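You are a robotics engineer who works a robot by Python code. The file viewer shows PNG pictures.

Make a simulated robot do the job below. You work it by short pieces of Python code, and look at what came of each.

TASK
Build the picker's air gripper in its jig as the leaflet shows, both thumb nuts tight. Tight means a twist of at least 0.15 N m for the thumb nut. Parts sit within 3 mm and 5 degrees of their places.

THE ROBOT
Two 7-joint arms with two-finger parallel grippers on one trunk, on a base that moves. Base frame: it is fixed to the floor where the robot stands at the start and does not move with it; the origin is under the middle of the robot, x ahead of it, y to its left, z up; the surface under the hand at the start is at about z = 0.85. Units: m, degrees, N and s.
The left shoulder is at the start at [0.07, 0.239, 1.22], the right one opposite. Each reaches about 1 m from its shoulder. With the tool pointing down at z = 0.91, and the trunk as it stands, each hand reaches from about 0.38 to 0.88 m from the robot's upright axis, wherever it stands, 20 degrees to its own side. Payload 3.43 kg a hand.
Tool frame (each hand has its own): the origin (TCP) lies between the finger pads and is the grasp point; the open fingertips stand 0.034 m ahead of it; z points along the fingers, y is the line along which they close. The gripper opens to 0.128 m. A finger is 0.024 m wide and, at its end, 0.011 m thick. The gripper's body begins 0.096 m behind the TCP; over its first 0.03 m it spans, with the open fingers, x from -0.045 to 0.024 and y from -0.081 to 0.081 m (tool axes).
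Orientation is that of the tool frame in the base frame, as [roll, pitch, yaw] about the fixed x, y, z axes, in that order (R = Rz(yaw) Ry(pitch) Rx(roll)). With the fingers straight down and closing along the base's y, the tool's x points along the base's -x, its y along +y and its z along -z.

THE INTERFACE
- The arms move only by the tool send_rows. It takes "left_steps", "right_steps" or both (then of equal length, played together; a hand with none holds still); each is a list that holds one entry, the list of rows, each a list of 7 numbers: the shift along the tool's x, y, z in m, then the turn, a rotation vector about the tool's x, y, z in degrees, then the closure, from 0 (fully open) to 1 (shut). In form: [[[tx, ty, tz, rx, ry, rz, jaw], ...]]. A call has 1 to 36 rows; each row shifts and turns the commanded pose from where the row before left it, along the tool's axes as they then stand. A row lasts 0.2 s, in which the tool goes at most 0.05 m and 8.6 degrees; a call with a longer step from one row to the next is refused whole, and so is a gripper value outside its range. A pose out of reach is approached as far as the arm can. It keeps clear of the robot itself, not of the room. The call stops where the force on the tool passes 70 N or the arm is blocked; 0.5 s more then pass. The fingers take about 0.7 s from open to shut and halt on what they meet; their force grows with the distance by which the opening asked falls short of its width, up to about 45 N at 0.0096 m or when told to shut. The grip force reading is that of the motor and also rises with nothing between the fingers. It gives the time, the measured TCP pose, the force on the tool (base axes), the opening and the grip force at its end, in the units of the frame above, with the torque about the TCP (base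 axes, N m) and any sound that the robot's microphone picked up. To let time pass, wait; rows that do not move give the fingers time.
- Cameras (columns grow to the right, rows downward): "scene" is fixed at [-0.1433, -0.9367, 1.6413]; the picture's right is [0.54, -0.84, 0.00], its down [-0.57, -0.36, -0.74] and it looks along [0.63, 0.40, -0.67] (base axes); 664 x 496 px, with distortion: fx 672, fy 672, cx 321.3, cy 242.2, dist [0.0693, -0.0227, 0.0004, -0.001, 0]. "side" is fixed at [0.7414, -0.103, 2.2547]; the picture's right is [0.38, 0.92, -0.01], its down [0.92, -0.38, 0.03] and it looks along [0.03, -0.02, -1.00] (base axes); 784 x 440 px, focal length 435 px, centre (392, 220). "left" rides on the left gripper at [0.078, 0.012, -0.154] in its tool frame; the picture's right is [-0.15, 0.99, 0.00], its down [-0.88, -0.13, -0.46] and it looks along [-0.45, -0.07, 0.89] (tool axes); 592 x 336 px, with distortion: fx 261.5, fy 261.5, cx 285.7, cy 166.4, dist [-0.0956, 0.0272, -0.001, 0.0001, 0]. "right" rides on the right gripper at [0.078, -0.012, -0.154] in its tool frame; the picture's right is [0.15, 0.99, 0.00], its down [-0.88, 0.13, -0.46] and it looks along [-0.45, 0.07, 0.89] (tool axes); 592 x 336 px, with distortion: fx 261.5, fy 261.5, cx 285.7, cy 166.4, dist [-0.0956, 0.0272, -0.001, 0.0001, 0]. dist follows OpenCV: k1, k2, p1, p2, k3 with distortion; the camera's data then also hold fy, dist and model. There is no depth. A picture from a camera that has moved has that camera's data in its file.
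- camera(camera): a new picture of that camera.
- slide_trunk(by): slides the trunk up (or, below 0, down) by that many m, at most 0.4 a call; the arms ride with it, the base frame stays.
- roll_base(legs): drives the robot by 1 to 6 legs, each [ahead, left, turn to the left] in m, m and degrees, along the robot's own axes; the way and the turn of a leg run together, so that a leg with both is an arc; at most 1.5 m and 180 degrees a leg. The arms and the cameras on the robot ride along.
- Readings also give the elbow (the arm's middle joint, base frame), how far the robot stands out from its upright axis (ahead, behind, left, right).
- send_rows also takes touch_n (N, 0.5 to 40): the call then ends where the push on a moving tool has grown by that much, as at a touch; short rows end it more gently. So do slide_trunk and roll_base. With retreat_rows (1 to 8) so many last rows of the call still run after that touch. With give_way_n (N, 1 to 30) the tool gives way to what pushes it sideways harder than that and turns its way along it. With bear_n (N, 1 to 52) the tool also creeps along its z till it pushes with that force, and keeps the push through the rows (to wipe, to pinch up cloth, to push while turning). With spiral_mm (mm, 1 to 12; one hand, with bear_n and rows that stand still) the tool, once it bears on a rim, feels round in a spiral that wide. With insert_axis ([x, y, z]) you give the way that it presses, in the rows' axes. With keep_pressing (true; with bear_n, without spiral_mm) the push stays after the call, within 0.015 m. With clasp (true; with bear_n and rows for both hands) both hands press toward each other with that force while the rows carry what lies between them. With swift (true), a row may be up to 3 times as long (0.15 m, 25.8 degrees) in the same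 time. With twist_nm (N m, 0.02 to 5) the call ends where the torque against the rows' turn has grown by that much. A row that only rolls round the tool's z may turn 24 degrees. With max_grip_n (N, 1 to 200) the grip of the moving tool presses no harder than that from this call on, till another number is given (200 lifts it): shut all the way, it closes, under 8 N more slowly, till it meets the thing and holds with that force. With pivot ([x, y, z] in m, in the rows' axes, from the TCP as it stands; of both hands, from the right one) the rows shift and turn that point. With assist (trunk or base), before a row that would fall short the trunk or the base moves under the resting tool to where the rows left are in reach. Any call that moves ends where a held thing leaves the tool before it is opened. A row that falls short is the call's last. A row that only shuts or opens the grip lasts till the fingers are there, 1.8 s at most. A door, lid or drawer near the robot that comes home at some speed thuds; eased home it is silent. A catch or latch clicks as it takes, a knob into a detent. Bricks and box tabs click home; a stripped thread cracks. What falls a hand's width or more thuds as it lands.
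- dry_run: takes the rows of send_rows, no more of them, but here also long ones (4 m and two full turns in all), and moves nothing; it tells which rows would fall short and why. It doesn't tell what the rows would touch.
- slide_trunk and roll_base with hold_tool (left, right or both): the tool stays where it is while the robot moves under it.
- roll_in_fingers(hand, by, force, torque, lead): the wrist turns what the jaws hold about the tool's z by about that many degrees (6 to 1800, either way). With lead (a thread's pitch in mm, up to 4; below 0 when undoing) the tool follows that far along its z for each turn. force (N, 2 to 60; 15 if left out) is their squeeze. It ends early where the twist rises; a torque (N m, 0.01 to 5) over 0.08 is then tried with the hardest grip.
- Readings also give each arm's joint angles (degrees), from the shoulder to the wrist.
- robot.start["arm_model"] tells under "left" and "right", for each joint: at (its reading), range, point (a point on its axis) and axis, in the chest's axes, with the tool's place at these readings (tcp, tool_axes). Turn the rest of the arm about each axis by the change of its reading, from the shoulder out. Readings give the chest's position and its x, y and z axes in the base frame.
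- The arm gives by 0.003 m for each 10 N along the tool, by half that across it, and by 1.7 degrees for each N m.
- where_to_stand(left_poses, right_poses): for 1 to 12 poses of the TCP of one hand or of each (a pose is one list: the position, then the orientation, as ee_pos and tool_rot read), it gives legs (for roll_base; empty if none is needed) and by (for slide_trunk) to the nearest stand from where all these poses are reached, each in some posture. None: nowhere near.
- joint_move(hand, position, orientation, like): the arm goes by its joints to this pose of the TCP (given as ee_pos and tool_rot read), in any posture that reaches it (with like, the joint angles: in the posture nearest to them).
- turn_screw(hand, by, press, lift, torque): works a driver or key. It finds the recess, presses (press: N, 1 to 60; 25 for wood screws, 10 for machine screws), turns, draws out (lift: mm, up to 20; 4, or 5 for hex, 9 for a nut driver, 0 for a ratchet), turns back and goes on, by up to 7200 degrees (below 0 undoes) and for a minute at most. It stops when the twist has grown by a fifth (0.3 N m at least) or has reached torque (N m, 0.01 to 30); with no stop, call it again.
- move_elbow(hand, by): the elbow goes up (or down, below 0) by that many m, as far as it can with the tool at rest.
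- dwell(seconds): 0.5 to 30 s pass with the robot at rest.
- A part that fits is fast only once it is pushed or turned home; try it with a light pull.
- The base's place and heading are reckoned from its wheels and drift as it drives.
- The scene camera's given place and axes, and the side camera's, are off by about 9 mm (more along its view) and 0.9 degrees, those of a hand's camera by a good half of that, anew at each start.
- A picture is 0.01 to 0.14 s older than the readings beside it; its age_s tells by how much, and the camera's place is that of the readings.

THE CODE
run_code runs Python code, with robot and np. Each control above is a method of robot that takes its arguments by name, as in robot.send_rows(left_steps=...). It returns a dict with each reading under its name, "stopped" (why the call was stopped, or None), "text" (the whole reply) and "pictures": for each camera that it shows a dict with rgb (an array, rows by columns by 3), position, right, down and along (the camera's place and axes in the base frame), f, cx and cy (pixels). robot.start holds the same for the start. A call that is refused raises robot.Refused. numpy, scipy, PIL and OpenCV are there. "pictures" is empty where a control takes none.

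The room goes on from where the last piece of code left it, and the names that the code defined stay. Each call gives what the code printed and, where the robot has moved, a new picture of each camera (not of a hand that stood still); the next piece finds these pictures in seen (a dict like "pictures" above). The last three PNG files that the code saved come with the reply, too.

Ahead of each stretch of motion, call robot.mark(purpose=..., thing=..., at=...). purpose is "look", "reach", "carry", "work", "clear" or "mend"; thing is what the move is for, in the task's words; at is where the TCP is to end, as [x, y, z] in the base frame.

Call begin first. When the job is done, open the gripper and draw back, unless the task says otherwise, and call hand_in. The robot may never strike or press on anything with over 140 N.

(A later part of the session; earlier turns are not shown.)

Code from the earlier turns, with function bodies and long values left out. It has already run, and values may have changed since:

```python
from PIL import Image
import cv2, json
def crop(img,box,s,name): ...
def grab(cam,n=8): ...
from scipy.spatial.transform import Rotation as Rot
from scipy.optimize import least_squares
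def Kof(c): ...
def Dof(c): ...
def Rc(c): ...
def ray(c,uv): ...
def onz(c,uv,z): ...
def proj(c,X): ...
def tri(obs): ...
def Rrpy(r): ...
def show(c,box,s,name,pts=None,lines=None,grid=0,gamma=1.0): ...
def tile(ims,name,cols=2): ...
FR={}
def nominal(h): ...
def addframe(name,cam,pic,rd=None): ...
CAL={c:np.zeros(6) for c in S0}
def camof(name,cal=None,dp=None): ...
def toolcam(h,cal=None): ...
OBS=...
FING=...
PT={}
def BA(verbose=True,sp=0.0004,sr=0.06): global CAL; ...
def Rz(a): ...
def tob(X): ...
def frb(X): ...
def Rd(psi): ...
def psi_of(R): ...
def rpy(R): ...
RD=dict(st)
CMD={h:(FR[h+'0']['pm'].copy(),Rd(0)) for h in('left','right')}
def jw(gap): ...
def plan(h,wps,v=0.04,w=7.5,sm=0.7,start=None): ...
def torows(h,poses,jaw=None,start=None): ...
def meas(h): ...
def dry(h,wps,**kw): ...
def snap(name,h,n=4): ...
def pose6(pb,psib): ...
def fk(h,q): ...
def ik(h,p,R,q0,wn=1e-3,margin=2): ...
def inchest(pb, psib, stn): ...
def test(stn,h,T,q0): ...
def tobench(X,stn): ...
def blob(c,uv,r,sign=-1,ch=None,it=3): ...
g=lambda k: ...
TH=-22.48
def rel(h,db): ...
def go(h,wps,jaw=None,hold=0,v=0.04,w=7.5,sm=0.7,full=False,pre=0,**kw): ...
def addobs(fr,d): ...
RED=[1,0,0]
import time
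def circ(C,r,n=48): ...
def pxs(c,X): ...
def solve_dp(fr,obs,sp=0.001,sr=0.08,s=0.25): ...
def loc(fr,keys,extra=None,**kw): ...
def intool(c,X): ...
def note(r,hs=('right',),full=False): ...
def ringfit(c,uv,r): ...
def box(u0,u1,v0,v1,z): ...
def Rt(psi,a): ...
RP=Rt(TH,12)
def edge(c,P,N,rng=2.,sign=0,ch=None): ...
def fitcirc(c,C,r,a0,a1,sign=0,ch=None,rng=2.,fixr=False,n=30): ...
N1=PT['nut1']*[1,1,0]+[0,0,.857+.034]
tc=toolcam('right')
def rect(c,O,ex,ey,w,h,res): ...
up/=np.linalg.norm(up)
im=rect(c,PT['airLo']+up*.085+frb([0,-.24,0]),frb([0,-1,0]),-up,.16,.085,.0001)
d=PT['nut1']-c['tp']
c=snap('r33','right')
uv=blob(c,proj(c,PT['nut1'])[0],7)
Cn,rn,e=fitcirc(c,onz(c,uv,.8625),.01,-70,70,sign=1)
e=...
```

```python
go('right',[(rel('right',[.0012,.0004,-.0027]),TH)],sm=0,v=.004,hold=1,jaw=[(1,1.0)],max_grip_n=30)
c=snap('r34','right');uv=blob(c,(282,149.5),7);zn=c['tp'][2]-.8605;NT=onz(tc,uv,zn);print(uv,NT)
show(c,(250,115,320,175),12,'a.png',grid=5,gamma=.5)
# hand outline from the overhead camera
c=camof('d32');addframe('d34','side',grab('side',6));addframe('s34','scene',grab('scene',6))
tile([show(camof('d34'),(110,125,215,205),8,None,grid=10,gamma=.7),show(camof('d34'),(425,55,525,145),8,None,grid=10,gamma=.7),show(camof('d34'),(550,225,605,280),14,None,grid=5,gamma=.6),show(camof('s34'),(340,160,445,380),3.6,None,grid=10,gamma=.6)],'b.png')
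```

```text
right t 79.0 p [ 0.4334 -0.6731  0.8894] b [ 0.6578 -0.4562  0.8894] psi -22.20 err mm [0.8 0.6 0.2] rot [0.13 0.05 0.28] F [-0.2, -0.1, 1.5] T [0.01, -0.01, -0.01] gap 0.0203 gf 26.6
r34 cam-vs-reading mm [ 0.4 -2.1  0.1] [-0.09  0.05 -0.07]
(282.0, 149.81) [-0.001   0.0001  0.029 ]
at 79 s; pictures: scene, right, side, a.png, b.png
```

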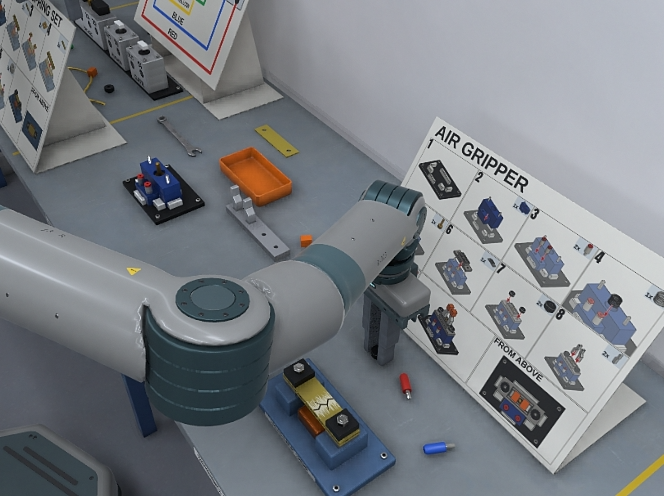

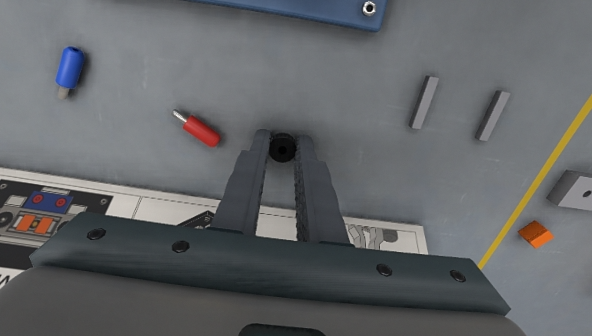

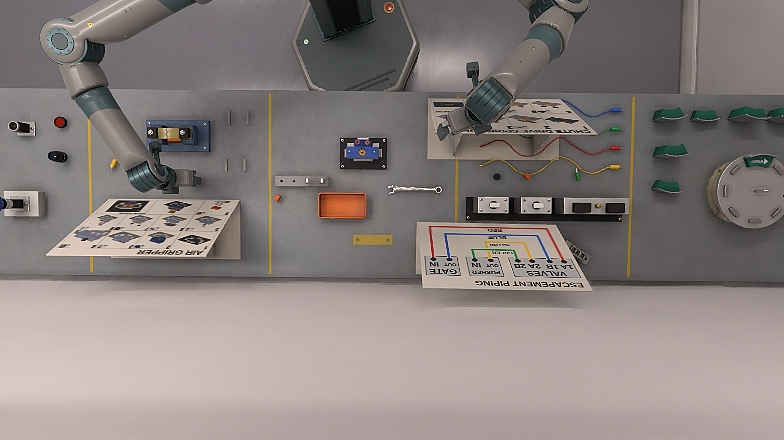

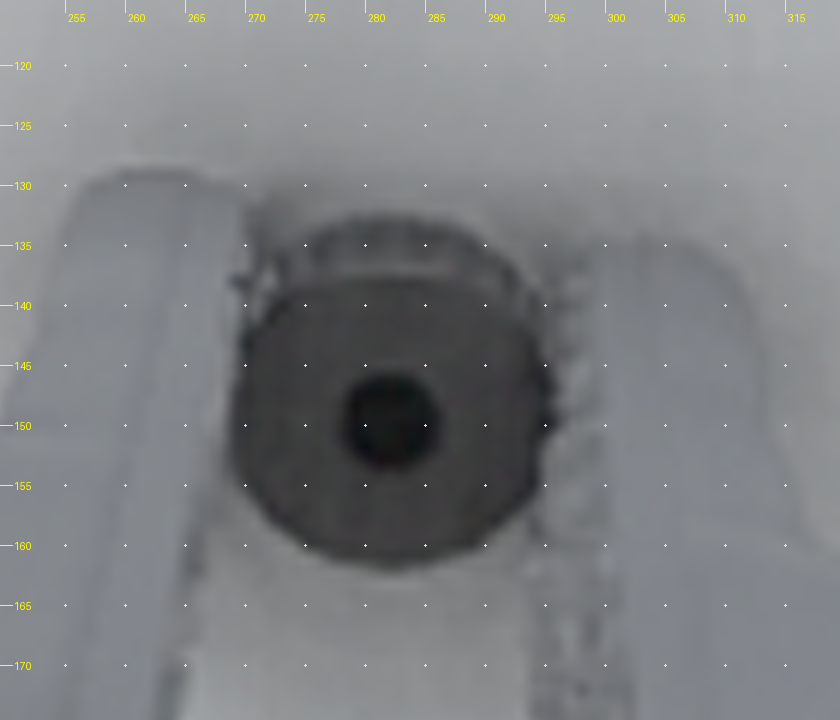

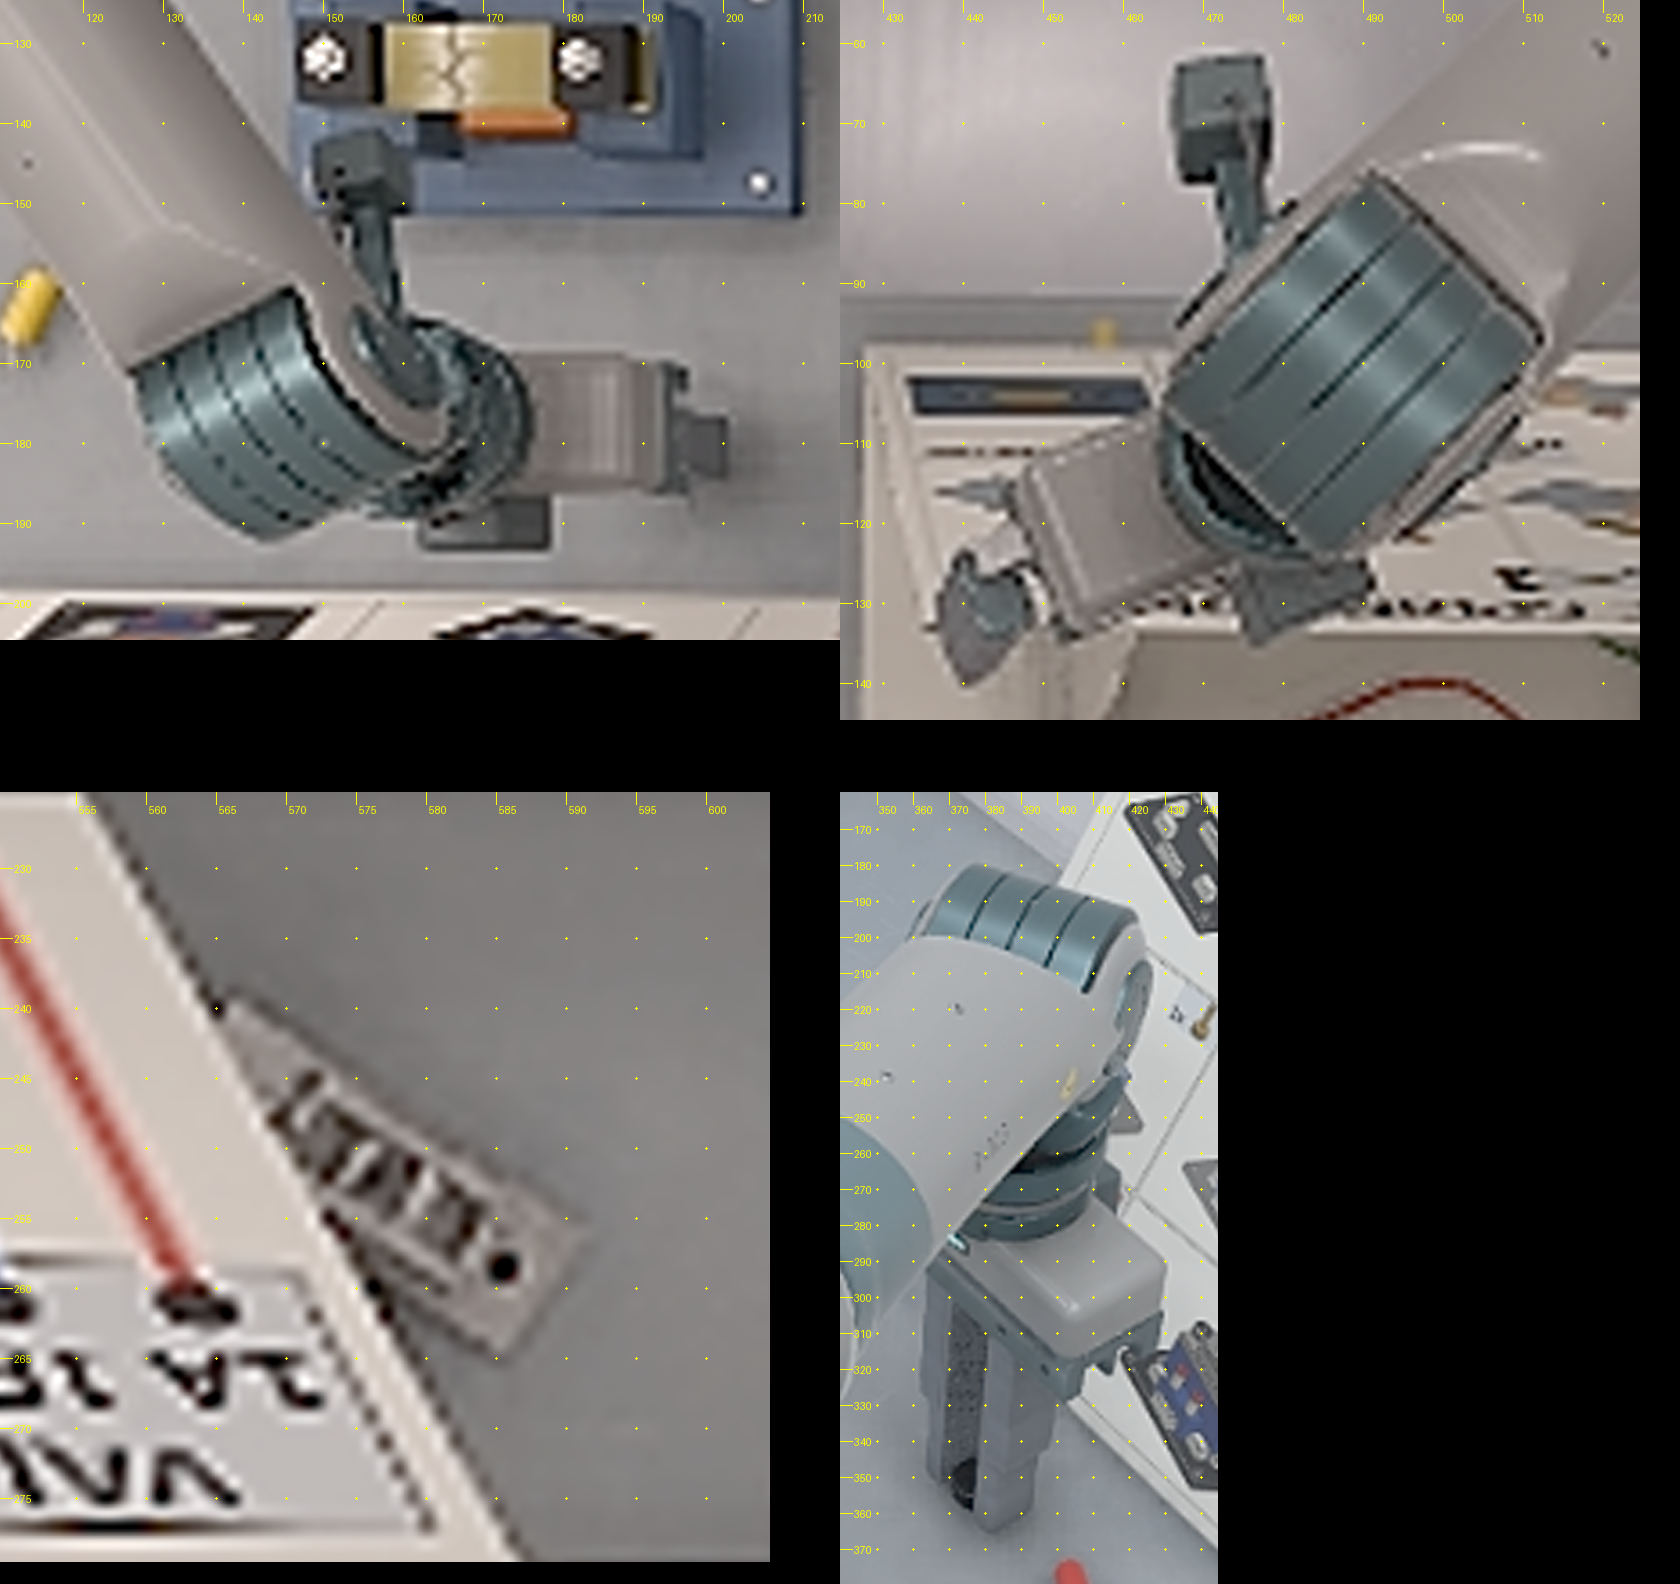

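```python
sd=camof('d34')
cs=[tob(onz(sd,uv,.857)) for uv in[(566,238.5),(591.8,255.8),(585.8,265.2),(585.5,258.5)]];print(cs)
ax=cs[1]-cs[0];print(np.linalg.norm(ax),np.degrees(np.arctan2(ax[1],ax[0])));ax/=np.linalg.norm(ax)
CV=cs[3]-ax*.038;print('cover centre',CV)
def quad(a,b,c_,n=25,m=25):
    a,b,c_=map(np.array,(a,b,c_));s,t=np.meshgrid(np.linspace(0,1,n),np.linspace(0,1,m));return a+s.reshape(-1,1)*(b-a)+t.reshape(-1,1)*(c_-a)
def bx(u0,u1,v0,v1,z0,z1,st_=.008):
    g=np.meshgrid(*[np.linspace(a,b,max(2,int((b-a)/st_)+1)) for a,b in((u0,u1),(v0,v1),(z0,z1))]);return np.stack(g,-1).reshape(-1,3)
def fin(a,b,c_):
    Q=quad(a,b,c_,25,25);s,t=np.meshgrid(np.linspace(0,1,25),np.linspace(0,1,25));return Q[(s+t).ravel()<=1]
print('chute top',tob(onz(sd,(597,134.5),1.11)),'esc',tob(onz(sd,(592,290.5),1.184)),tob(onz(sd,(556,224.7),.925)),'valve',[tob(onz(sd,uv,.94)) for uv in[(478,197),(508,213),(563,198),(628,214)]])
OB={'chute':np.r_[quad([.392,.286,.85],[.392,.708,.85],[.546,.286,1.11],80,60),fin([.575,.368,.85],[.40,.368,.85],[.52,.368,1.06]),fin([.575,.62,.85],[.40,.62,.85],[.52,.62,1.06])],
 'esc':np.r_[quad([.782,.253,.925],[.782,.676,.925],[.936,.253,1.185],80,60),fin([.95,.6,.85],[.79,.6,.85],[.91,.6,1.14])],
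 'valve':bx(.70,.756,.425,.89,.85,.955),'wall':quad([.965,0,.85],[.965,1.2,.85],[.965,0,1.5],150,80),
 'air':quad([.717,-.313,.85],[.717,-.735,.85],[.869,-.313,1.11],80,60)}
from scipy.spatial import cKDTree
TR={k:cKDTree(v) for k,v in OB.items()}
def handpts(h,gap):
    s=1 if h=='left' else -1;g=gap/2
    P=[bx(-.024,.024,-.062,.062,-.145,-.096),bx(-.045,-.024,-.024,.024,-.145,-.096),bx(-.04,.04,-.04,.04,-.2,-.145),bx(.065,.115,s*.015-.02,s*.015+.02,-.19,-.135),bx(.03,.07,-.01,.015,-.19,-.15)]
    for q in(-1,1):
        P+=[bx(-.012,.012,*sorted((q*g,q*(g+.011))),0,.034,.005),bx(-.012,.012,*sorted((q*g,q*(g+.018))),-.115,0)]
    return np.concatenate(P)
def clear(h,pb,Rb,gap,q=None,stn=None):
    X=handpts(h,gap)@Rb.T+pb;out={k:t.query(X)[0].min() for k,t in TR.items()}
    w=pb+Rb@[0,0,-.236]
    for k,t in TR.items(): out[k]=min(out[k],t.query(w)[0]-.052)
    s=' '.join('%s %d'%(k,v*1e3) for k,v in out.items() if v<.09)
    if q is not None:
        pts=tobench(fk(h,q)[2],stn);arm={}
        for a,b,r0,r1 in((pts[1],pts[3],.06,.065),(pts[3],pts[5],.065,.043)):
            t_=np.linspace(0,1,25);Y=a+np.outer(t_,b-a)
            for k,t in TR.items(): arm[k]=min(arm.get(k,9),(t.query(Y)[0]-(r0+(r1-r0)*t_)).min())
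        s+=' | arm '+' '.join('%s %d'%(k,v*1e3) for k,v in arm.items() if v<.12)+' q %s elbow %s'%(np.round(q),np.round(pts[3],2))
    return s
def Rtb(psib,a=0): return Rt(psib,a)
def ikb(h,pb,Rb,stn,q0):
    p=Rz(-stn[2])@(np.array(pb)-np.array([stn[0],stn[1],stn[3]]))-np.array([.008,-.003,0]);return ik(h,p,Rz(-stn[2])@Rb,q0)
angC=np.degrees(np.arctan2(ax[1],ax[0]))
for ps,a,gap,sh in((angC-90,0,.12,0),(angC-90,8,.12,0),(angC-90,15,.12,0),(angC-180,0,.05,0),(angC-180,0,.05,.015),(angC,0,.05,.02)):
    R=Rtb(ps,a);tipb=CV*[1,1,0]+[0,0,.853]+ax*sh
    print(round(ps),a,[clear('left',tipb-R@[0,0,.034]+[0,0,dz],R,gap) for dz in(0,.05,.1,.2)])
```

```text
[array([0.8345, 0.7329, 0.857 ]), array([0.8892, 0.8163, 0.857 ]), array([0.9196, 0.7979, 0.857 ]), array([0.8981, 0.7965, 0.857 ])]
0.09979360779205215 56.72704081164855
cover centre [0.8772 0.7647 0.857 ]
chute top [0.5445 0.7074 1.11  ] esc [0.936  0.6711 1.184 ] [0.7874 0.675  0.925 ] valve [array([0.7055, 0.4348, 0.94  ]), array([0.7527, 0.5253, 0.94  ]), array([0.7066, 0.6886, 0.94  ]), array([0.753 , 0.8835, 0.94  ])]
-33 0 ['esc 22 valve 68 wall 32', 'esc 17 valve 68 wall 32', 'esc 17 valve 72 wall 32', 'esc 24 wall 32']
-33 8 ['esc 28 valve 49 wall 39', 'esc 24 valve 61 wall 39', 'esc 21 valve 71 wall 39', 'esc 24 wall 39']
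-33 15 ['esc 34 valve 31 wall 39', 'esc 29 valve 55 wall 39', 'esc 24 valve 67 wall 39', 'esc 25 wall 39']
-123 0 ['esc 34 valve 62 wall 2', 'esc 33 valve 78 wall 2', 'esc 35 valve 84 wall 2', 'esc 38 wall 2']
-123 0 ['esc 48 valve 70 wall 1', 'esc 45 valve 86 wall 1', 'esc 46 wall 1', 'esc 48 wall 1']
57 0 ['esc 10 valve 72 wall 12', 'esc 33 valve 89 wall 12', 'esc 50 wall 12', 'esc 51 wall 12']
at 79 s; pictures: none, as the robot has not moved
```

```python
qLn=np.array([72,40,-85,70,75,-85,20.]);qRn=np.array([68,50,-82,100,75,-88,40.])
def pz(tip,ps,a=0):
    R=Rtb(ps,a);return np.array(tip)-R@[0,0,.034],R
LT={'cover':(pz([.877,.765,.853],-33),.12),'jigL':(pz([.567,.082,.903],0),.11),'nutL':(pz([.568,.12,.915],-45),.03),'nut2':(pz([.6385,.508,.855],-90),.035),'pad2':(pz([.636,.603,.857],-90),.035),'padL':(pz([.567,.093,.95],-90),.03)}
RT={'nutR':(pz([.568,.045,.915],30),.03),'jaw':(pz([.657,-.086,.89],-90),.03),'jawJ':(pz([.567,.07,.94],90),.03),'pad1':(pz([.71,-.1915,.857],90),.03)}
for stn in [(.09,.35,-8,1.36),(.09,.38,-10,1.36),(.09,.40,-10,1.40),(.09,.36,-15,1.38)]:
    print(stn)
    for h,T,q0 in(('left',LT,qLn),('right',RT,qRn)):
        for k,((p,R),g) in T.items():
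            q,e=ikb(h,p,R,stn,q0);print('  %-6s err %4.1f'%(k,e),clear(h,p,R,g,q,stn))
```

```text
(0.09, 0.35, -8, 1.36)
  cover  err  0.0 esc 22 valve 68 wall 32 | arm chute 64 esc 48 wall 44 q [ 66.  39. -80.  37.  82. -73. -27.] elbow [0.55 0.77 1.23]
  jigL   err  0.0  | arm chute -3 q [ 62. -10. -84.  76.  61. -93.  92.] elbow [0.55 0.42 1.17]
  nutL   err  0.0 chute 62 | arm chute 26 q [ 67.  -4. -89.  84.  67. -90.  51.] elbow [0.58 0.46 1.2 ]
  nut2   err  0.0 chute 41 valve 26 | arm chute 20 q [ 66.  45. -95. 108.  66. -75. -15.] elbow [0.53 0.81 1.23]
  pad2   err  0.0 chute 33 valve 28 | arm chute 17 q [ 65.  56. -95. 110.  67. -71. -24.] elbow [0.48 0.88 1.25]
  padL   err  0.0 chute 80 | arm chute 68 q [ 73.  -8. -91.  82.  73. -88.   8.] elbow [0.58 0.43 1.24]
  nutR   err  0.0  | arm  q [ 65.  47. -86. 114.  69. -84.  30.] elbow [ 0.37 -0.23  1.23]
  jaw    err  0.0  | arm  q [ 54.  47. -64.  89.  66. -88. 119.] elbow [ 0.35 -0.22  1.19]
  jawJ   err  0.0  | arm  q [ 71.  45. -91. 117.  72. -84. -25.] elbow [ 0.4  -0.22  1.26]
  pad1   err  0.0 air 65 | arm  q [ 66.  44. -84.  62.  80. -73. -80.] elbow [ 0.39 -0.22  1.23]
(0.09, 0.38, -10, 1.36)
  cover  err  0.0 esc 22 valve 68 wall 32 | arm chute 84 esc 48 wall 44 q [ 66.  42. -80.  45.  82. -73. -20.] elbow [0.56 0.8  1.23]
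  jigL   err  0.0  | arm chute 2 q [ 63. -12. -84.  72.  62. -92.  92.] elbow [0.55 0.42 1.18]
  nutL   err  0.0 chute 62 | arm chute 29 q [ 67.  -6. -89.  81.  67. -90.  51.] elbow [0.58 0.46 1.2 ]
  nut2   err  0.0 chute 41 valve 26 | arm chute 24 q [ 66.  44. -95. 109.  66. -76. -11.] elbow [0.55 0.82 1.22]
  pad2   err  0.0 chute 33 valve 28 | arm chute 21 q [ 65.  56. -95. 111.  67. -72. -20.] elbow [0.5  0.89 1.24]
  padL   err  0.0 chute 80 | arm chute 69 q [ 73.  -9. -91.  77.  74. -88.   7.] elbow [0.58 0.43 1.24]
  nutR   err  0.0  | arm  q [ 66.  48. -86. 112.  70. -83.  25.] elbow [ 0.35 -0.21  1.23]
  jaw    err  0.0  | arm  q [ 59.  46. -71.  85.  70. -84. 116.] elbow [ 0.34 -0.2   1.21]
  jawJ   err  0.0  | arm  q [ 72.  46. -90. 114.  73. -83. -30.] elbow [ 0.37 -0.2   1.26]
  pad1   err  0.0 air 65 | arm  q [ 66.  41. -83.  55.  80. -73. -86.] elbow [ 0.39 -0.18  1.23]
(0.09, 0.4, -10, 1.4)
  cover  err  0.0 esc 22 valve 68 wall 32 | arm chute 94 esc 48 wall 44 q [ 63.  38. -80.  40.  82. -70. -21.] elbow [0.56 0.8  1.24]
  jigL   err  0.0  | arm chute 26 q [ 61. -15. -86.  63.  60. -87.  88.] elbow [0.53 0.42 1.21]
  nutL   err  0.0 chute 62 | arm chute 40 q [ 64.  -9. -90.  73.  65. -86.  48.] elbow [0.56 0.46 1.22]
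  nut2   err  0.0 chute 41 valve 26 | arm chute 32 q [ 63.  40. -97. 104.  63. -73. -11.] elbow [0.55 0.81 1.24]
  pad2   err  0.0 chute 33 valve 28 | arm chute 28 q [ 62.  52. -97. 107.  64. -69. -18.] elbow [0.51 0.89 1.26]
  padL   err  0.0 chute 80 | arm chute 78 q [ 70. -13. -93.  70.  71. -85.   4.] elbow [0.56 0.43 1.26]
  nutR   err  0.0  | arm  q [ 63.  48. -87. 108.  67. -79.  21.] elbow [ 0.34 -0.19  1.26]
  jaw    err  0.0  | arm  q [ 54.  45. -68.  79.  67. -81. 111.] elbow [ 0.34 -0.18  1.22]
  jawJ   err  0.0  | arm  q [ 69.  47. -93. 111.  70. -79. -33.] elbow [ 0.36 -0.19  1.29]
  pad1   err  0.0 air 65 | arm  q [ 64.  38. -81.  44.  81. -70. -94.] elbow [ 0.4  -0.14  1.25]
(0.09, 0.36, -15, 1.38)
  cover  err  0.0 esc 22 valve 68 wall 32 | arm chute 91 esc 48 wall 44 q [ 62.  49. -79.  46.  84. -70. -22.] elbow [0.56 0.79 1.24]
  jigL   err  0.0  | arm chute 5 q [ 61.  -3. -83.  79.  60. -92.  95.] elbow [0.57 0.42 1.18]
  nutL   err  0.0 chute 62 | arm chute 37 q [ 65.   3. -88.  88.  65. -89.  55.] elbow [0.6  0.46 1.2 ]
  nut2   err  0.0 chute 41 valve 26 | arm chute 33 q [ 63.  52. -96. 111.  64. -72. -11.] elbow [0.55 0.81 1.25]
  pad2   err  0.0 chute 33 valve 28 | arm chute 29 q [ 61.  64. -96. 112.  65. -67. -20.] elbow [0.5  0.88 1.27]
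  padL   err  0.0 chute 80 | arm chute 76 q [ 72.  -1. -92.  85.  72. -87.  12.] elbow [0.6  0.43 1.25]
  nutR   err  0.0  | arm  q [ 65.  38. -88. 107.  68. -83.  25.] elbow [ 0.35 -0.21  1.24]
  jaw    err  0.0  | arm  q [ 60.  37. -73.  80.  67. -84. 115.] elbow [ 0.34 -0.2   1.21]
  jawJ   err  0.0  | arm  q [ 72.  36. -93. 110.  71. -82. -30.] elbow [ 0.37 -0.2   1.27]
  pad1   err  0.0 air 65 | arm  q [ 67.  31. -84.  48.  79. -72. -88.] elbow [ 0.39 -0.17  1.23]
at 79 s; pictures: none, as the robot has not moved
```

```python
CVw=frb(CV)
robot.mark(purpose='reach',thing='cover',at=[float(CVw[0]),float(CVw[1]),0.887])
z_before=RD['chest position'][2]
r=robot.slide_trunk(by=0.185);print(r['stopped'],r['chest position'],r['right_ee_pos'],r['left_ee_pos'],r['right_finger_gap'])
goal=frb([.09,.39,0]);cur=RD['robot x, y, heading'];th=(-10+TH)-cur[2]
D=Rz(-cur[2])@(goal-[cur[0],cur[1],0]);a=Rz(-th/2)@D/np.sinc(np.radians(th/2)/np.pi);print(goal,a,th)
r=robot.roll_base(legs=[[float(a[0]),float(a[1]),float(th)]])
note(r,('left','right'),full=True)
```

```text
None [0.0046, -0.0021, 1.4024] [0.4323, -0.6725, 1.0738] [0.6242, 0.1363, 1.3416] 0.0203
[0.2323 0.326  0.    ] [0.1377 0.3815 0.    ] -32.580000000000005
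time: 85.2
left_ee_pos: [0.8312, 0.0958, 1.3426]
left_tool_rot: [179.9, -0.1, 148.4]
left_force: [-0.2, 0.1, -0.5]
left_ft_torque: [0.0, 0.0, 0.02]
left_finger_gap: 0.128
left_gripper_force: 0.0
left_joint angles: [92.2, 26.1, -65.1, 91.2, 92.7, -115.8, 66.2]
left_elbow: [0.8405, 0.4063, 1.4315]
right_ee_pos: [0.2444, -0.4927, 1.0747]
right_tool_rot: [180.0, -0.3, 126.1]
right_force: [0.2, -0.1, -0.7]
right_ft_torque: [-0.03, -0.04, -0.02]
right_finger_gap: 0.0203
right_gripper_force: 27.1
right_joint angles: [63.9, 90.1, -78.0, 94.8, 88.9, -75.9, 27.1]
right_elbow: [-0.0346, -0.3122, 1.3975]
trunk travel left (down, up): [-0.883, 0.057]
robot x, y, heading: [0.2312, 0.3098, -31.8]
stands out: [0.677, 0.299, 0.482, 0.746]
chest position: [0.2316, 0.303, 1.4029]
chest axes: [[0.8515, -0.5244, -0.0034], [0.5244, 0.8515, 0.0022], [0.0017, -0.0036, 1.0]]
left t 85.2 p [0.8312 0.0958 1.3426] b [0.7314 0.4063 1.3426] psi -31.60 err mm [207.9 -41.4 184.7] rot [  0.13   0.07 -31.6 ] F [-0.2, 0.1, -0.5] T [0.0, 0.0, 0.02] gap 0.128 gf 0.0
right t 85.2 p [ 0.2444 -0.4927  1.0747] b [ 0.4142 -0.3618  1.0747] psi -53.90 err mm [-188.2  181.   185.5] rot [  0.19   0.24 -31.42] F [0.2, -0.1, -0.7] T [-0.03, -0.04, -0.02] gap 0.0203 gf 27.1
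at 85 s; pictures: scene, right, left, side
```

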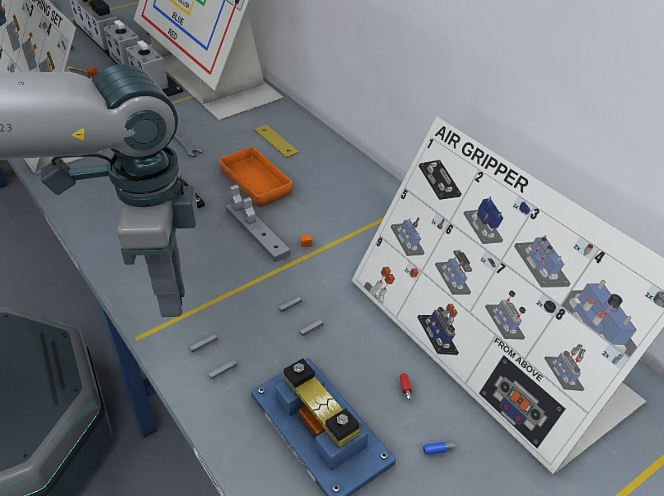

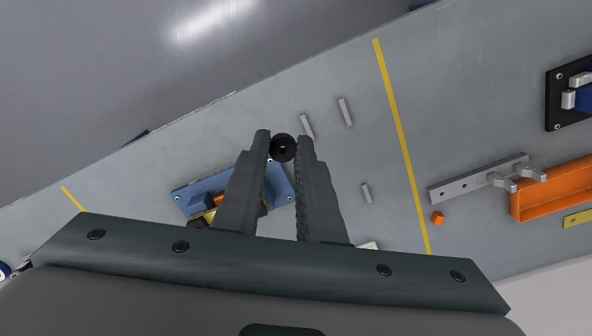

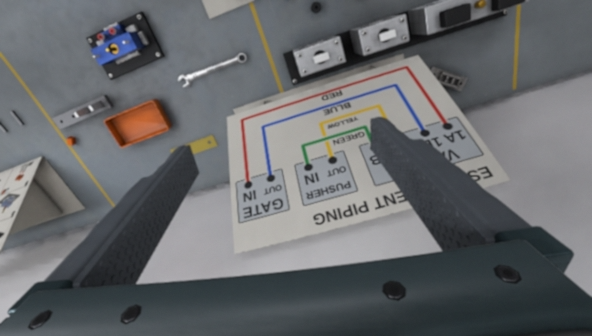

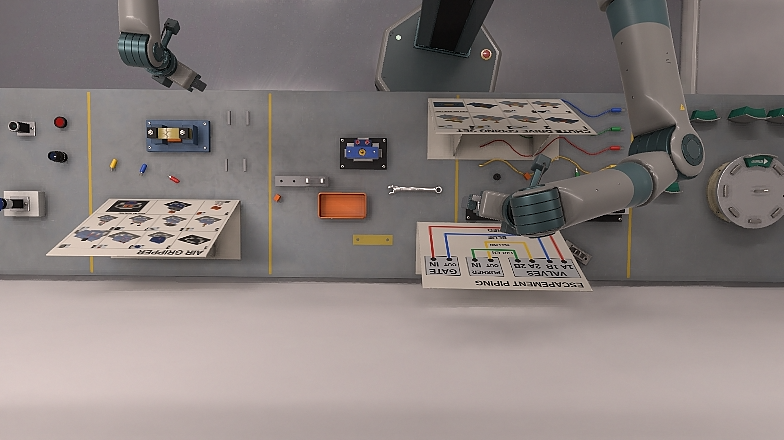

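```python
BC=np.array([0.2312,0.3098,0]);CAL['odo']=np.zeros(6)
def odo(p,R,cal=None):
    x=(cal or CAL)['odo'];Q=Rot.from_rotvec(x[3:]).as_matrix();return Q@(p-BC)+BC+x[:3],Q@R
STB=True
_addframe=addframe
def addframe(name,cam,pic,rd=None):
    f=_addframe(name,cam,pic,rd);f['B']=STB;return f
def camof(name,cal=None,dp=None):
    f=FR[name];c=f['cam'];x=(cal or CAL)[c];q=dict(f['pic'])
    if c in('left','right'):
        t,M=nominal(c);p=(f['p']+f['pc'])/2;R=Rot.from_matrix([f['R'],f['Rc']]).mean().as_matrix() if 'Rm' not in f else f['Rm']
        f['Rm']=R;f['pm']=p
        if f.get('B'): p,R=odo(p,R,cal)
        if dp is None: dp=f.get('dp')
        if dp is not None: p=p+dp[:3];R=Rot.from_rotvec(dp[3:]).as_matrix()@R
        q['position']=p+R@(t+x[:3]);W=R@Rot.from_rotvec(x[3:]).as_matrix()@M;q['tp']=p;q['tR']=R
    else:
        q['position']=np.array(f['pic']['position'])+x[:3];W=Rot.from_rotvec(x[3:]).as_matrix()@Rc(f['pic'])
    q['right'],q['down'],q['along']=W.T; return q
def meas(h): return odo(np.array(RD[h+'_ee_pos']),Rrpy(RD[h+'_tool_rot']))
cr=snap('r35','right',6);cl=snap('l1','left',8)
keys=['jFR','jFL','jBR','jBL','fR','fL','pt','jaw1','jaw2','pad1','ring','nut2','gateTop','escLo','escRed','chuteBR']
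show(cr,(400,40,592,250),6,'a.png',grid=10,gamma=.7,pts=proj(cr,[PT[k] for k in keys]))
show(cl,(40,0,340,170),6,'b.png',grid=10,gamma=.7,pts=proj(cl,[PT[k] for k in keys]))
show(cl,(220,0,540,260),5,'c.png',grid=10,gamma=.7,pts=proj(cl,[PT[k] for k in keys]+[frb(x) for x in cs]))
```

```text
r35 cam-vs-reading mm [ 0.3 -1.7 -1.4] [ 0.03 -0.05  0.02]
l1 cam-vs-reading mm [ 0.3  0.9 -0.8] [0.06 0.04 0.03]
at 85 s; pictures: a.png, b.png, c.png
```

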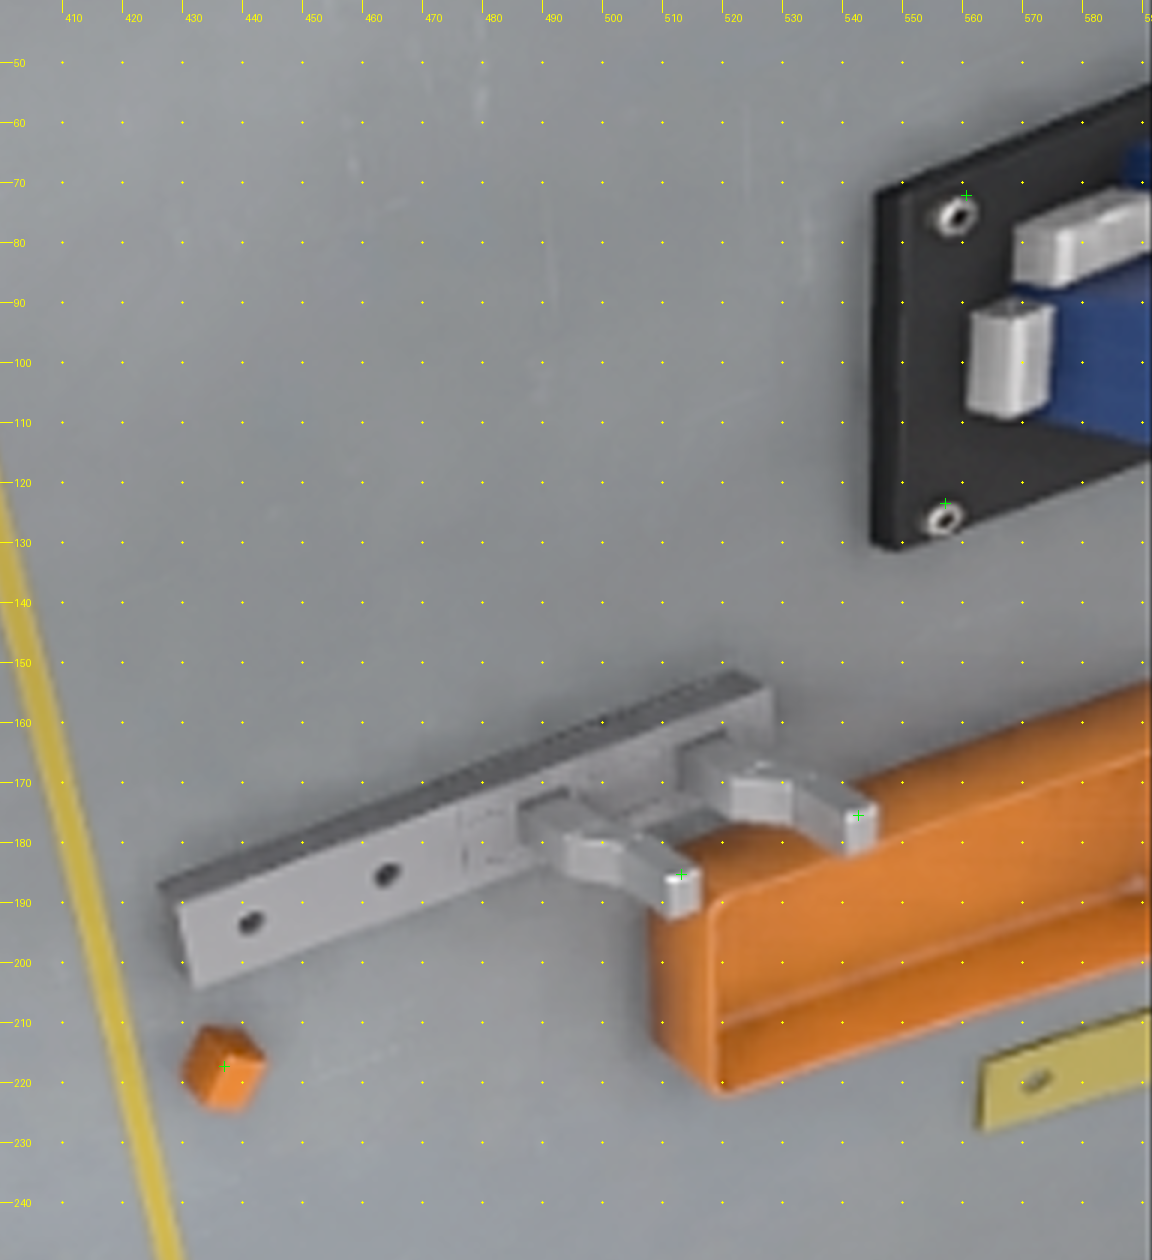

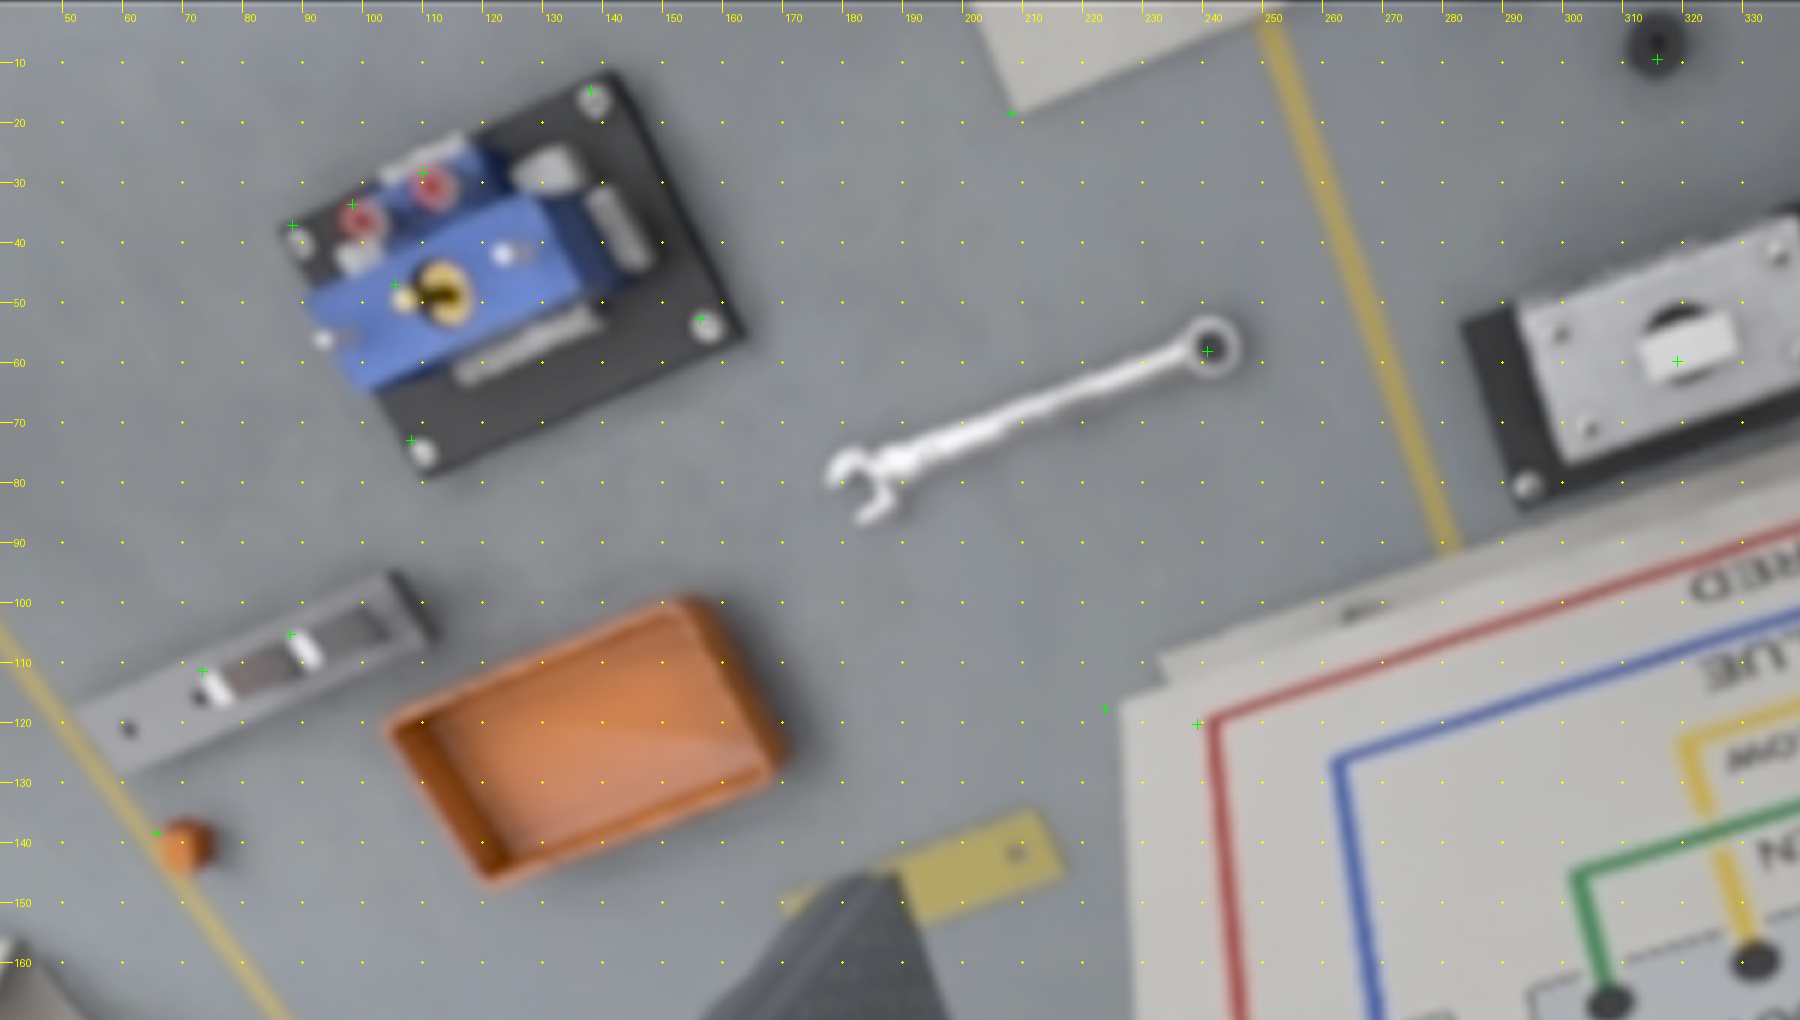

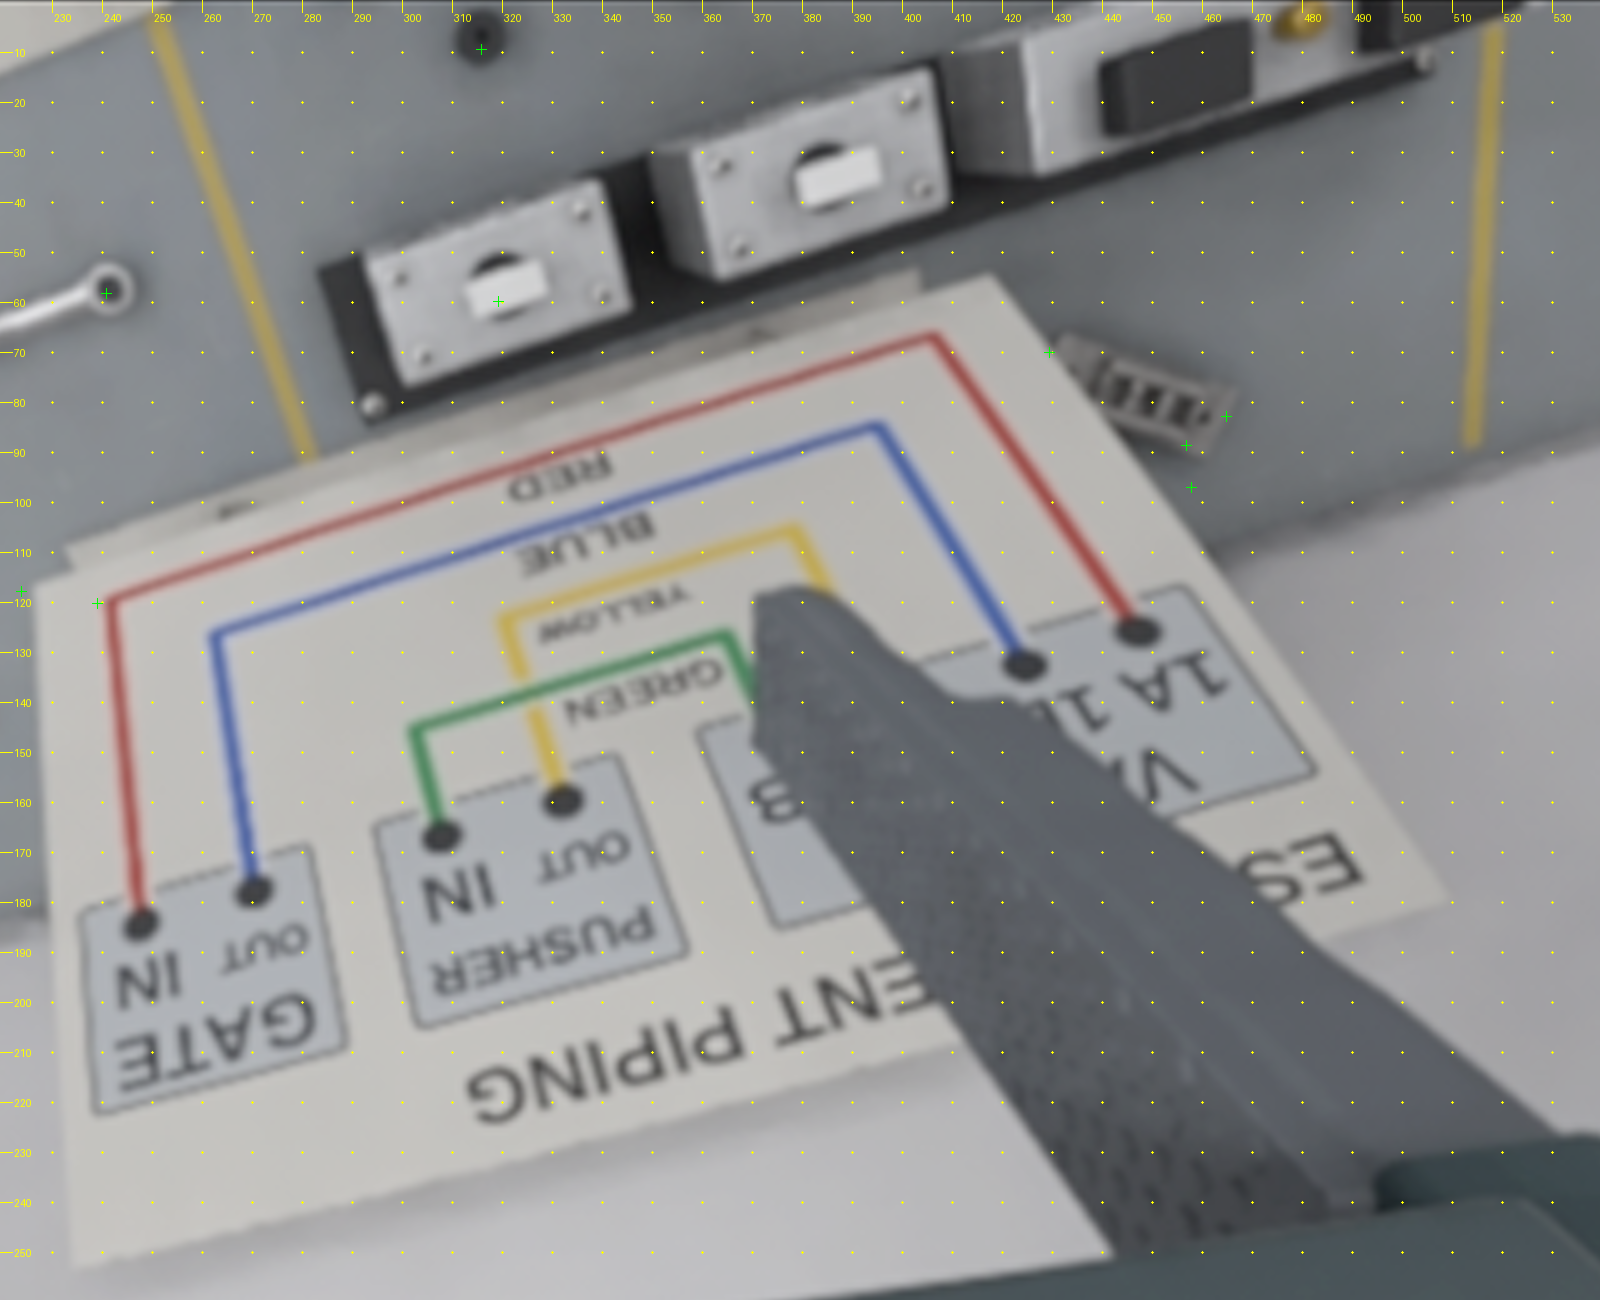

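```python
import inspect
def BA(verbose=True,sp=0.0007,sr=0.06):
    global CAL
    cams=list(CAL);names=[k for k in OBS if len(OBS[k])>1]
    hf=sorted({f for k in names for f in OBS[k] if FR[f]['cam'] in('left','right')})
    X0=[PT[k] if k in PT else tri([(camof(f),uv) for f,uv in OBS[k].items()])[0] for k in names]
    x0=np.concatenate([np.concatenate([CAL[c] for c in cams]),np.concatenate([FR[f].get('dp',np.zeros(6)) for f in hf]),np.ravel(X0)])
    byf={}
    for i,k in enumerate(names):
        for f,uv in OBS[k].items(): byf.setdefault(f,[]).append((i,uv))
    def res(x,det=False):
        cal={c:x[6*i:6*i+6] for i,c in enumerate(cams)};o=6*len(cams)
        dps={f:x[o+6*i:o+6*i+6] for i,f in enumerate(hf)};X=x[o+6*len(hf):].reshape(-1,3);r=[];D={}
        for f,l in byf.items():
            e=proj(camof(f,cal,dps.get(f)),X[[i for i,_ in l]])-np.array([uv for _,uv in l]);r.append(e.ravel()/.3)
            if det: D[f]={names[i]:np.round(ee,1).tolist() for (i,_),ee in zip(l,e) if np.hypot(*ee)>.6}
        for h in FING:
            e=proj(toolcam(h,cal),[a for a,b in FING[h]])-np.array([b for a,b in FING[h]]);r.append(e.ravel()/.4);D['fing'+h]=np.round(e,1).tolist()
        pr=[]
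        for c in cams:
            if c=='odo': pr+=[cal[c][:3]/[.02,.02,.001],cal[c][3:]/np.radians([.05,.05,2])];continue
            s=(.006,.45) if c in('left','right') else (.008,.7)
            pr+= [cal[c][:3]/s[0],cal[c][3:]/np.radians(s[1])]
        for f in hf: pr+=[dps[f][:3]/sp,dps[f][3:]/np.radians(sr)]
        r=np.concatenate(r);r=np.sign(r)*np.sqrt(2*4*(np.sqrt(1+r*r/4)-1))
        return (cal,dps,X,D) if det else np.concatenate([r]+pr)
    s=least_squares(res,x0,x_scale=1e-3,method='trf',max_nfev=12,ftol=1e-4)
    cal,dps,X,D=res(s.x,True);CAL=cal
    for f in hf: FR[f]['dp']=dps[f]
    PT.update(dict(zip(names,X)))
    if verbose:
        for c in cams: print(c,np.round(CAL[c][:3]*1e3,1),np.round(np.degrees(CAL[c][3:]),2))
        print({f:np.round(dps[f][:3]*1e3,1).tolist() for f in hf if FR[f].get('B')})
        print({k:v for k,v in D.items() if v},'cost',s.cost)
addobs('r35',{'jFR':(559.3,75.7),'jBR':(557.4,126.2),'jaw1':(513.2,188.9),'jaw2':(543.0,178.0),'pad1':(438.7,220.1)})
addobs('l1',{'jFR':(89.6,40.1),'jFL':(138.6,16.3),'jBR':(110.1,74.8),'jBL':(157.5,54.0),'fR':(99.9,36.3),'fL':(111.6,30.8),'pt':(107.0,49.5),'stR':(93.5,56.2),'stL':(123.5,42.0),'jaw1':(75.7,114.4),'jaw2':(90.4,107.8),
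 'ring':(241.3,57.3,4),'nut2':(315.9,6.8),'gateTop':(321.0,57.6),'escLo':(226.3,116.5),'escRed':(241.6,119.6),'chuteBR':(209.3,18.7),'escFoot':(232.4,108.8),
 'eGI':(247.6,184.3,6),'e1A':(447,125.8,6.5),'ePI':(307.8,166.8,6),'escLoL':(418,54.3),'escTopL':(510,180),'escTopR':(233.8,253),'cvH':(461,83.3)})
addobs('d34',{'eGI':(433,259,3.2),'e1A':(563.5,261.3,3.8),'ePI':(474.6,259.5,3.4),'escLoL':(555.6,224.7),'escTopL':(592,290.5),'escTopR':(422.3,287.6),'cvH':(585.5,258.5)})
t0=time.time();BA();print(time.time()-t0)
for k in ['jFR','jBL','escLoL','escTopL','escTopR','cvH','nut2','pad2','gateTop']: print(k,tob(PT[k]))
for h,f in(('left','l1'),('right','r35')):
    c=camof(f);CMD[h]=(c['tp'].copy(),c['tR'].copy());print(h,tob(c['tp']),psi_of(c['tR'])-TH)
bp,bR=odo(np.array(RD['chest position']),np.array(RD['chest axes']).T);STN=(*tob(bp-bR@[.008,-.003,0])[:2],np.degrees(np.arctan2(bR[1,0],bR[0,0]))-TH,bp[2]);print(STN)
print(tobench(fk('left',RD['left_joint angles'])[0],STN),tobench(fk('right',RD['right_joint angles'])[0],STN))
```

```text
r35 {'jFR': ((559.3, 75.7), [-1.4, 3.6]), 'jBR': ((557.4, 126.2), [0.2, 2.6]), 'jaw1': ((513.2, 188.9), [0.0, 3.5]), 'jaw2': ((543.0, 178.0), [0.3, 2.6]), 'pad1': ((438.7, 220.1), [1.7, 2.8])}
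l1 {'jFR': ((89.6, 40.1), [1.3, 2.9]), 'jFL': ((138.6, 16.3), [0.4, 1.6]), 'jBR': ((110.1, 74.8), [1.9, 1.8]), 'jBL': ((157.5, 54.0), [1.2, 1.1]), 'fR': ((99.9, 36.3), [1.5, 2.6]), 'fL': ((111.6, 30.8), [1.6, 2.5]), 'pt': ((107.0, 49.5), [1.5, 2.5]), 'stR': ((93.5, 56.2), [1.3, 2.8]), 'stL': ((123.5, 42.0), [0.9, 2.0]), 'jaw1': ((75.7, 114.4), [2.4, 2.9]), 'jaw2': ((90.4, 107.8), [2.4, 2.5]), 'ring': ((241.53, 57.47), [0.7, -0.8]), 'nut2': ((315.9, 6.8), [0.0, -2.6]), 'gateTop': ((321.0, 57.6), [1.8, -2.3]), 'escLo': ((226.3, 116.5), [2.4, -1.3]), 'escRed': ((241.6, 119.6), [2.4, -0.7]), 'chuteBR': ((209.3, 18.7), [1.1, 0.3]), 'escFoot': ((232.4, 108.8), [1.9, -0.9]), 'eGI': ((247.75, 183.93), None), 'e1A': ((446.78, 125.31), None), 'ePI': ((307.77, 166.17), None), 'escLoL': ((418, 54.3), None), 'escTopL': ((510, 180), None), 'escTopR': ((233.8, 253), None), 'cvH': ((461, 83.3), None)}
d34 {'eGI': ((432.95, 258.32), None), 'e1A': ((563.28, 260.74), None), 'ePI': ((474.23, 259.07), None), 'escLoL': ((555.6, 224.7), None), 'escTopL': ((592, 290.5), None), 'escTopR': ((422.3, 287.6), None), 'cvH': ((585.5, 258.5), None)}
scene [-1.5 -0.   6.3] [ 0.04  0.03 -0.34]
side [-6.7 -3.8 -6.5] [ 0.   -0.67  0.48]
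left [-5.7  2.7 16.7] [-0.1  -0.54  0.25]
right [ 0.3  4.6 -2.6] [ 0.54  0.22 -0.11]
odo [6.2 7.9 0.1] [-0.02 -0.01 -1.17]
{'l1': [-0.3, -0.1, -0.1], 'r35': [0.3, 0.2, 0.1]}
{'side0': {'escLo': [0.7, 0.2]}, 'l1': {'escLo': [-0.2, 0.8]}, 'fingright': [[0.4, 0.1], [0.2, 0.5], [0.0, -0.4], [-0.6, 0.5]], 'fingleft': [[-0.0, -0.1], [0.3, 0.3], [-0.2, -0.8], [-0.1, 0.5]]} cost 77.40140664153542
15.541728734970093
jFR [0.5266 0.0172 0.862 ]
jBL [0.6086 0.1487 0.8619]
escLoL [0.7886 0.6804 0.9119]
escTopL [0.9363 0.6728 1.1833]
escTopR [0.9321 0.2539 1.1819]
cvH [0.8994 0.8007 0.8546]
nut2 [0.6384 0.509  0.8609]
pad2 [0.6362 0.6056 0.8573]
gateTop [0.7278 0.4821 0.9507]
left [0.734  0.4036 1.3424] -10.29952605543566
right [ 0.4021 -0.3587  1.0745] -32.5693279084545
(np.float64(0.09296255862004232), np.float64(0.3829438506766373), np.float64(-10.320356179195254), np.float64(1.402966654366001))
[0.7299 0.4052 1.3465] [ 0.3987 -0.3587  1.0795]
at 85 s; pictures: none, as the robot has not moved
```

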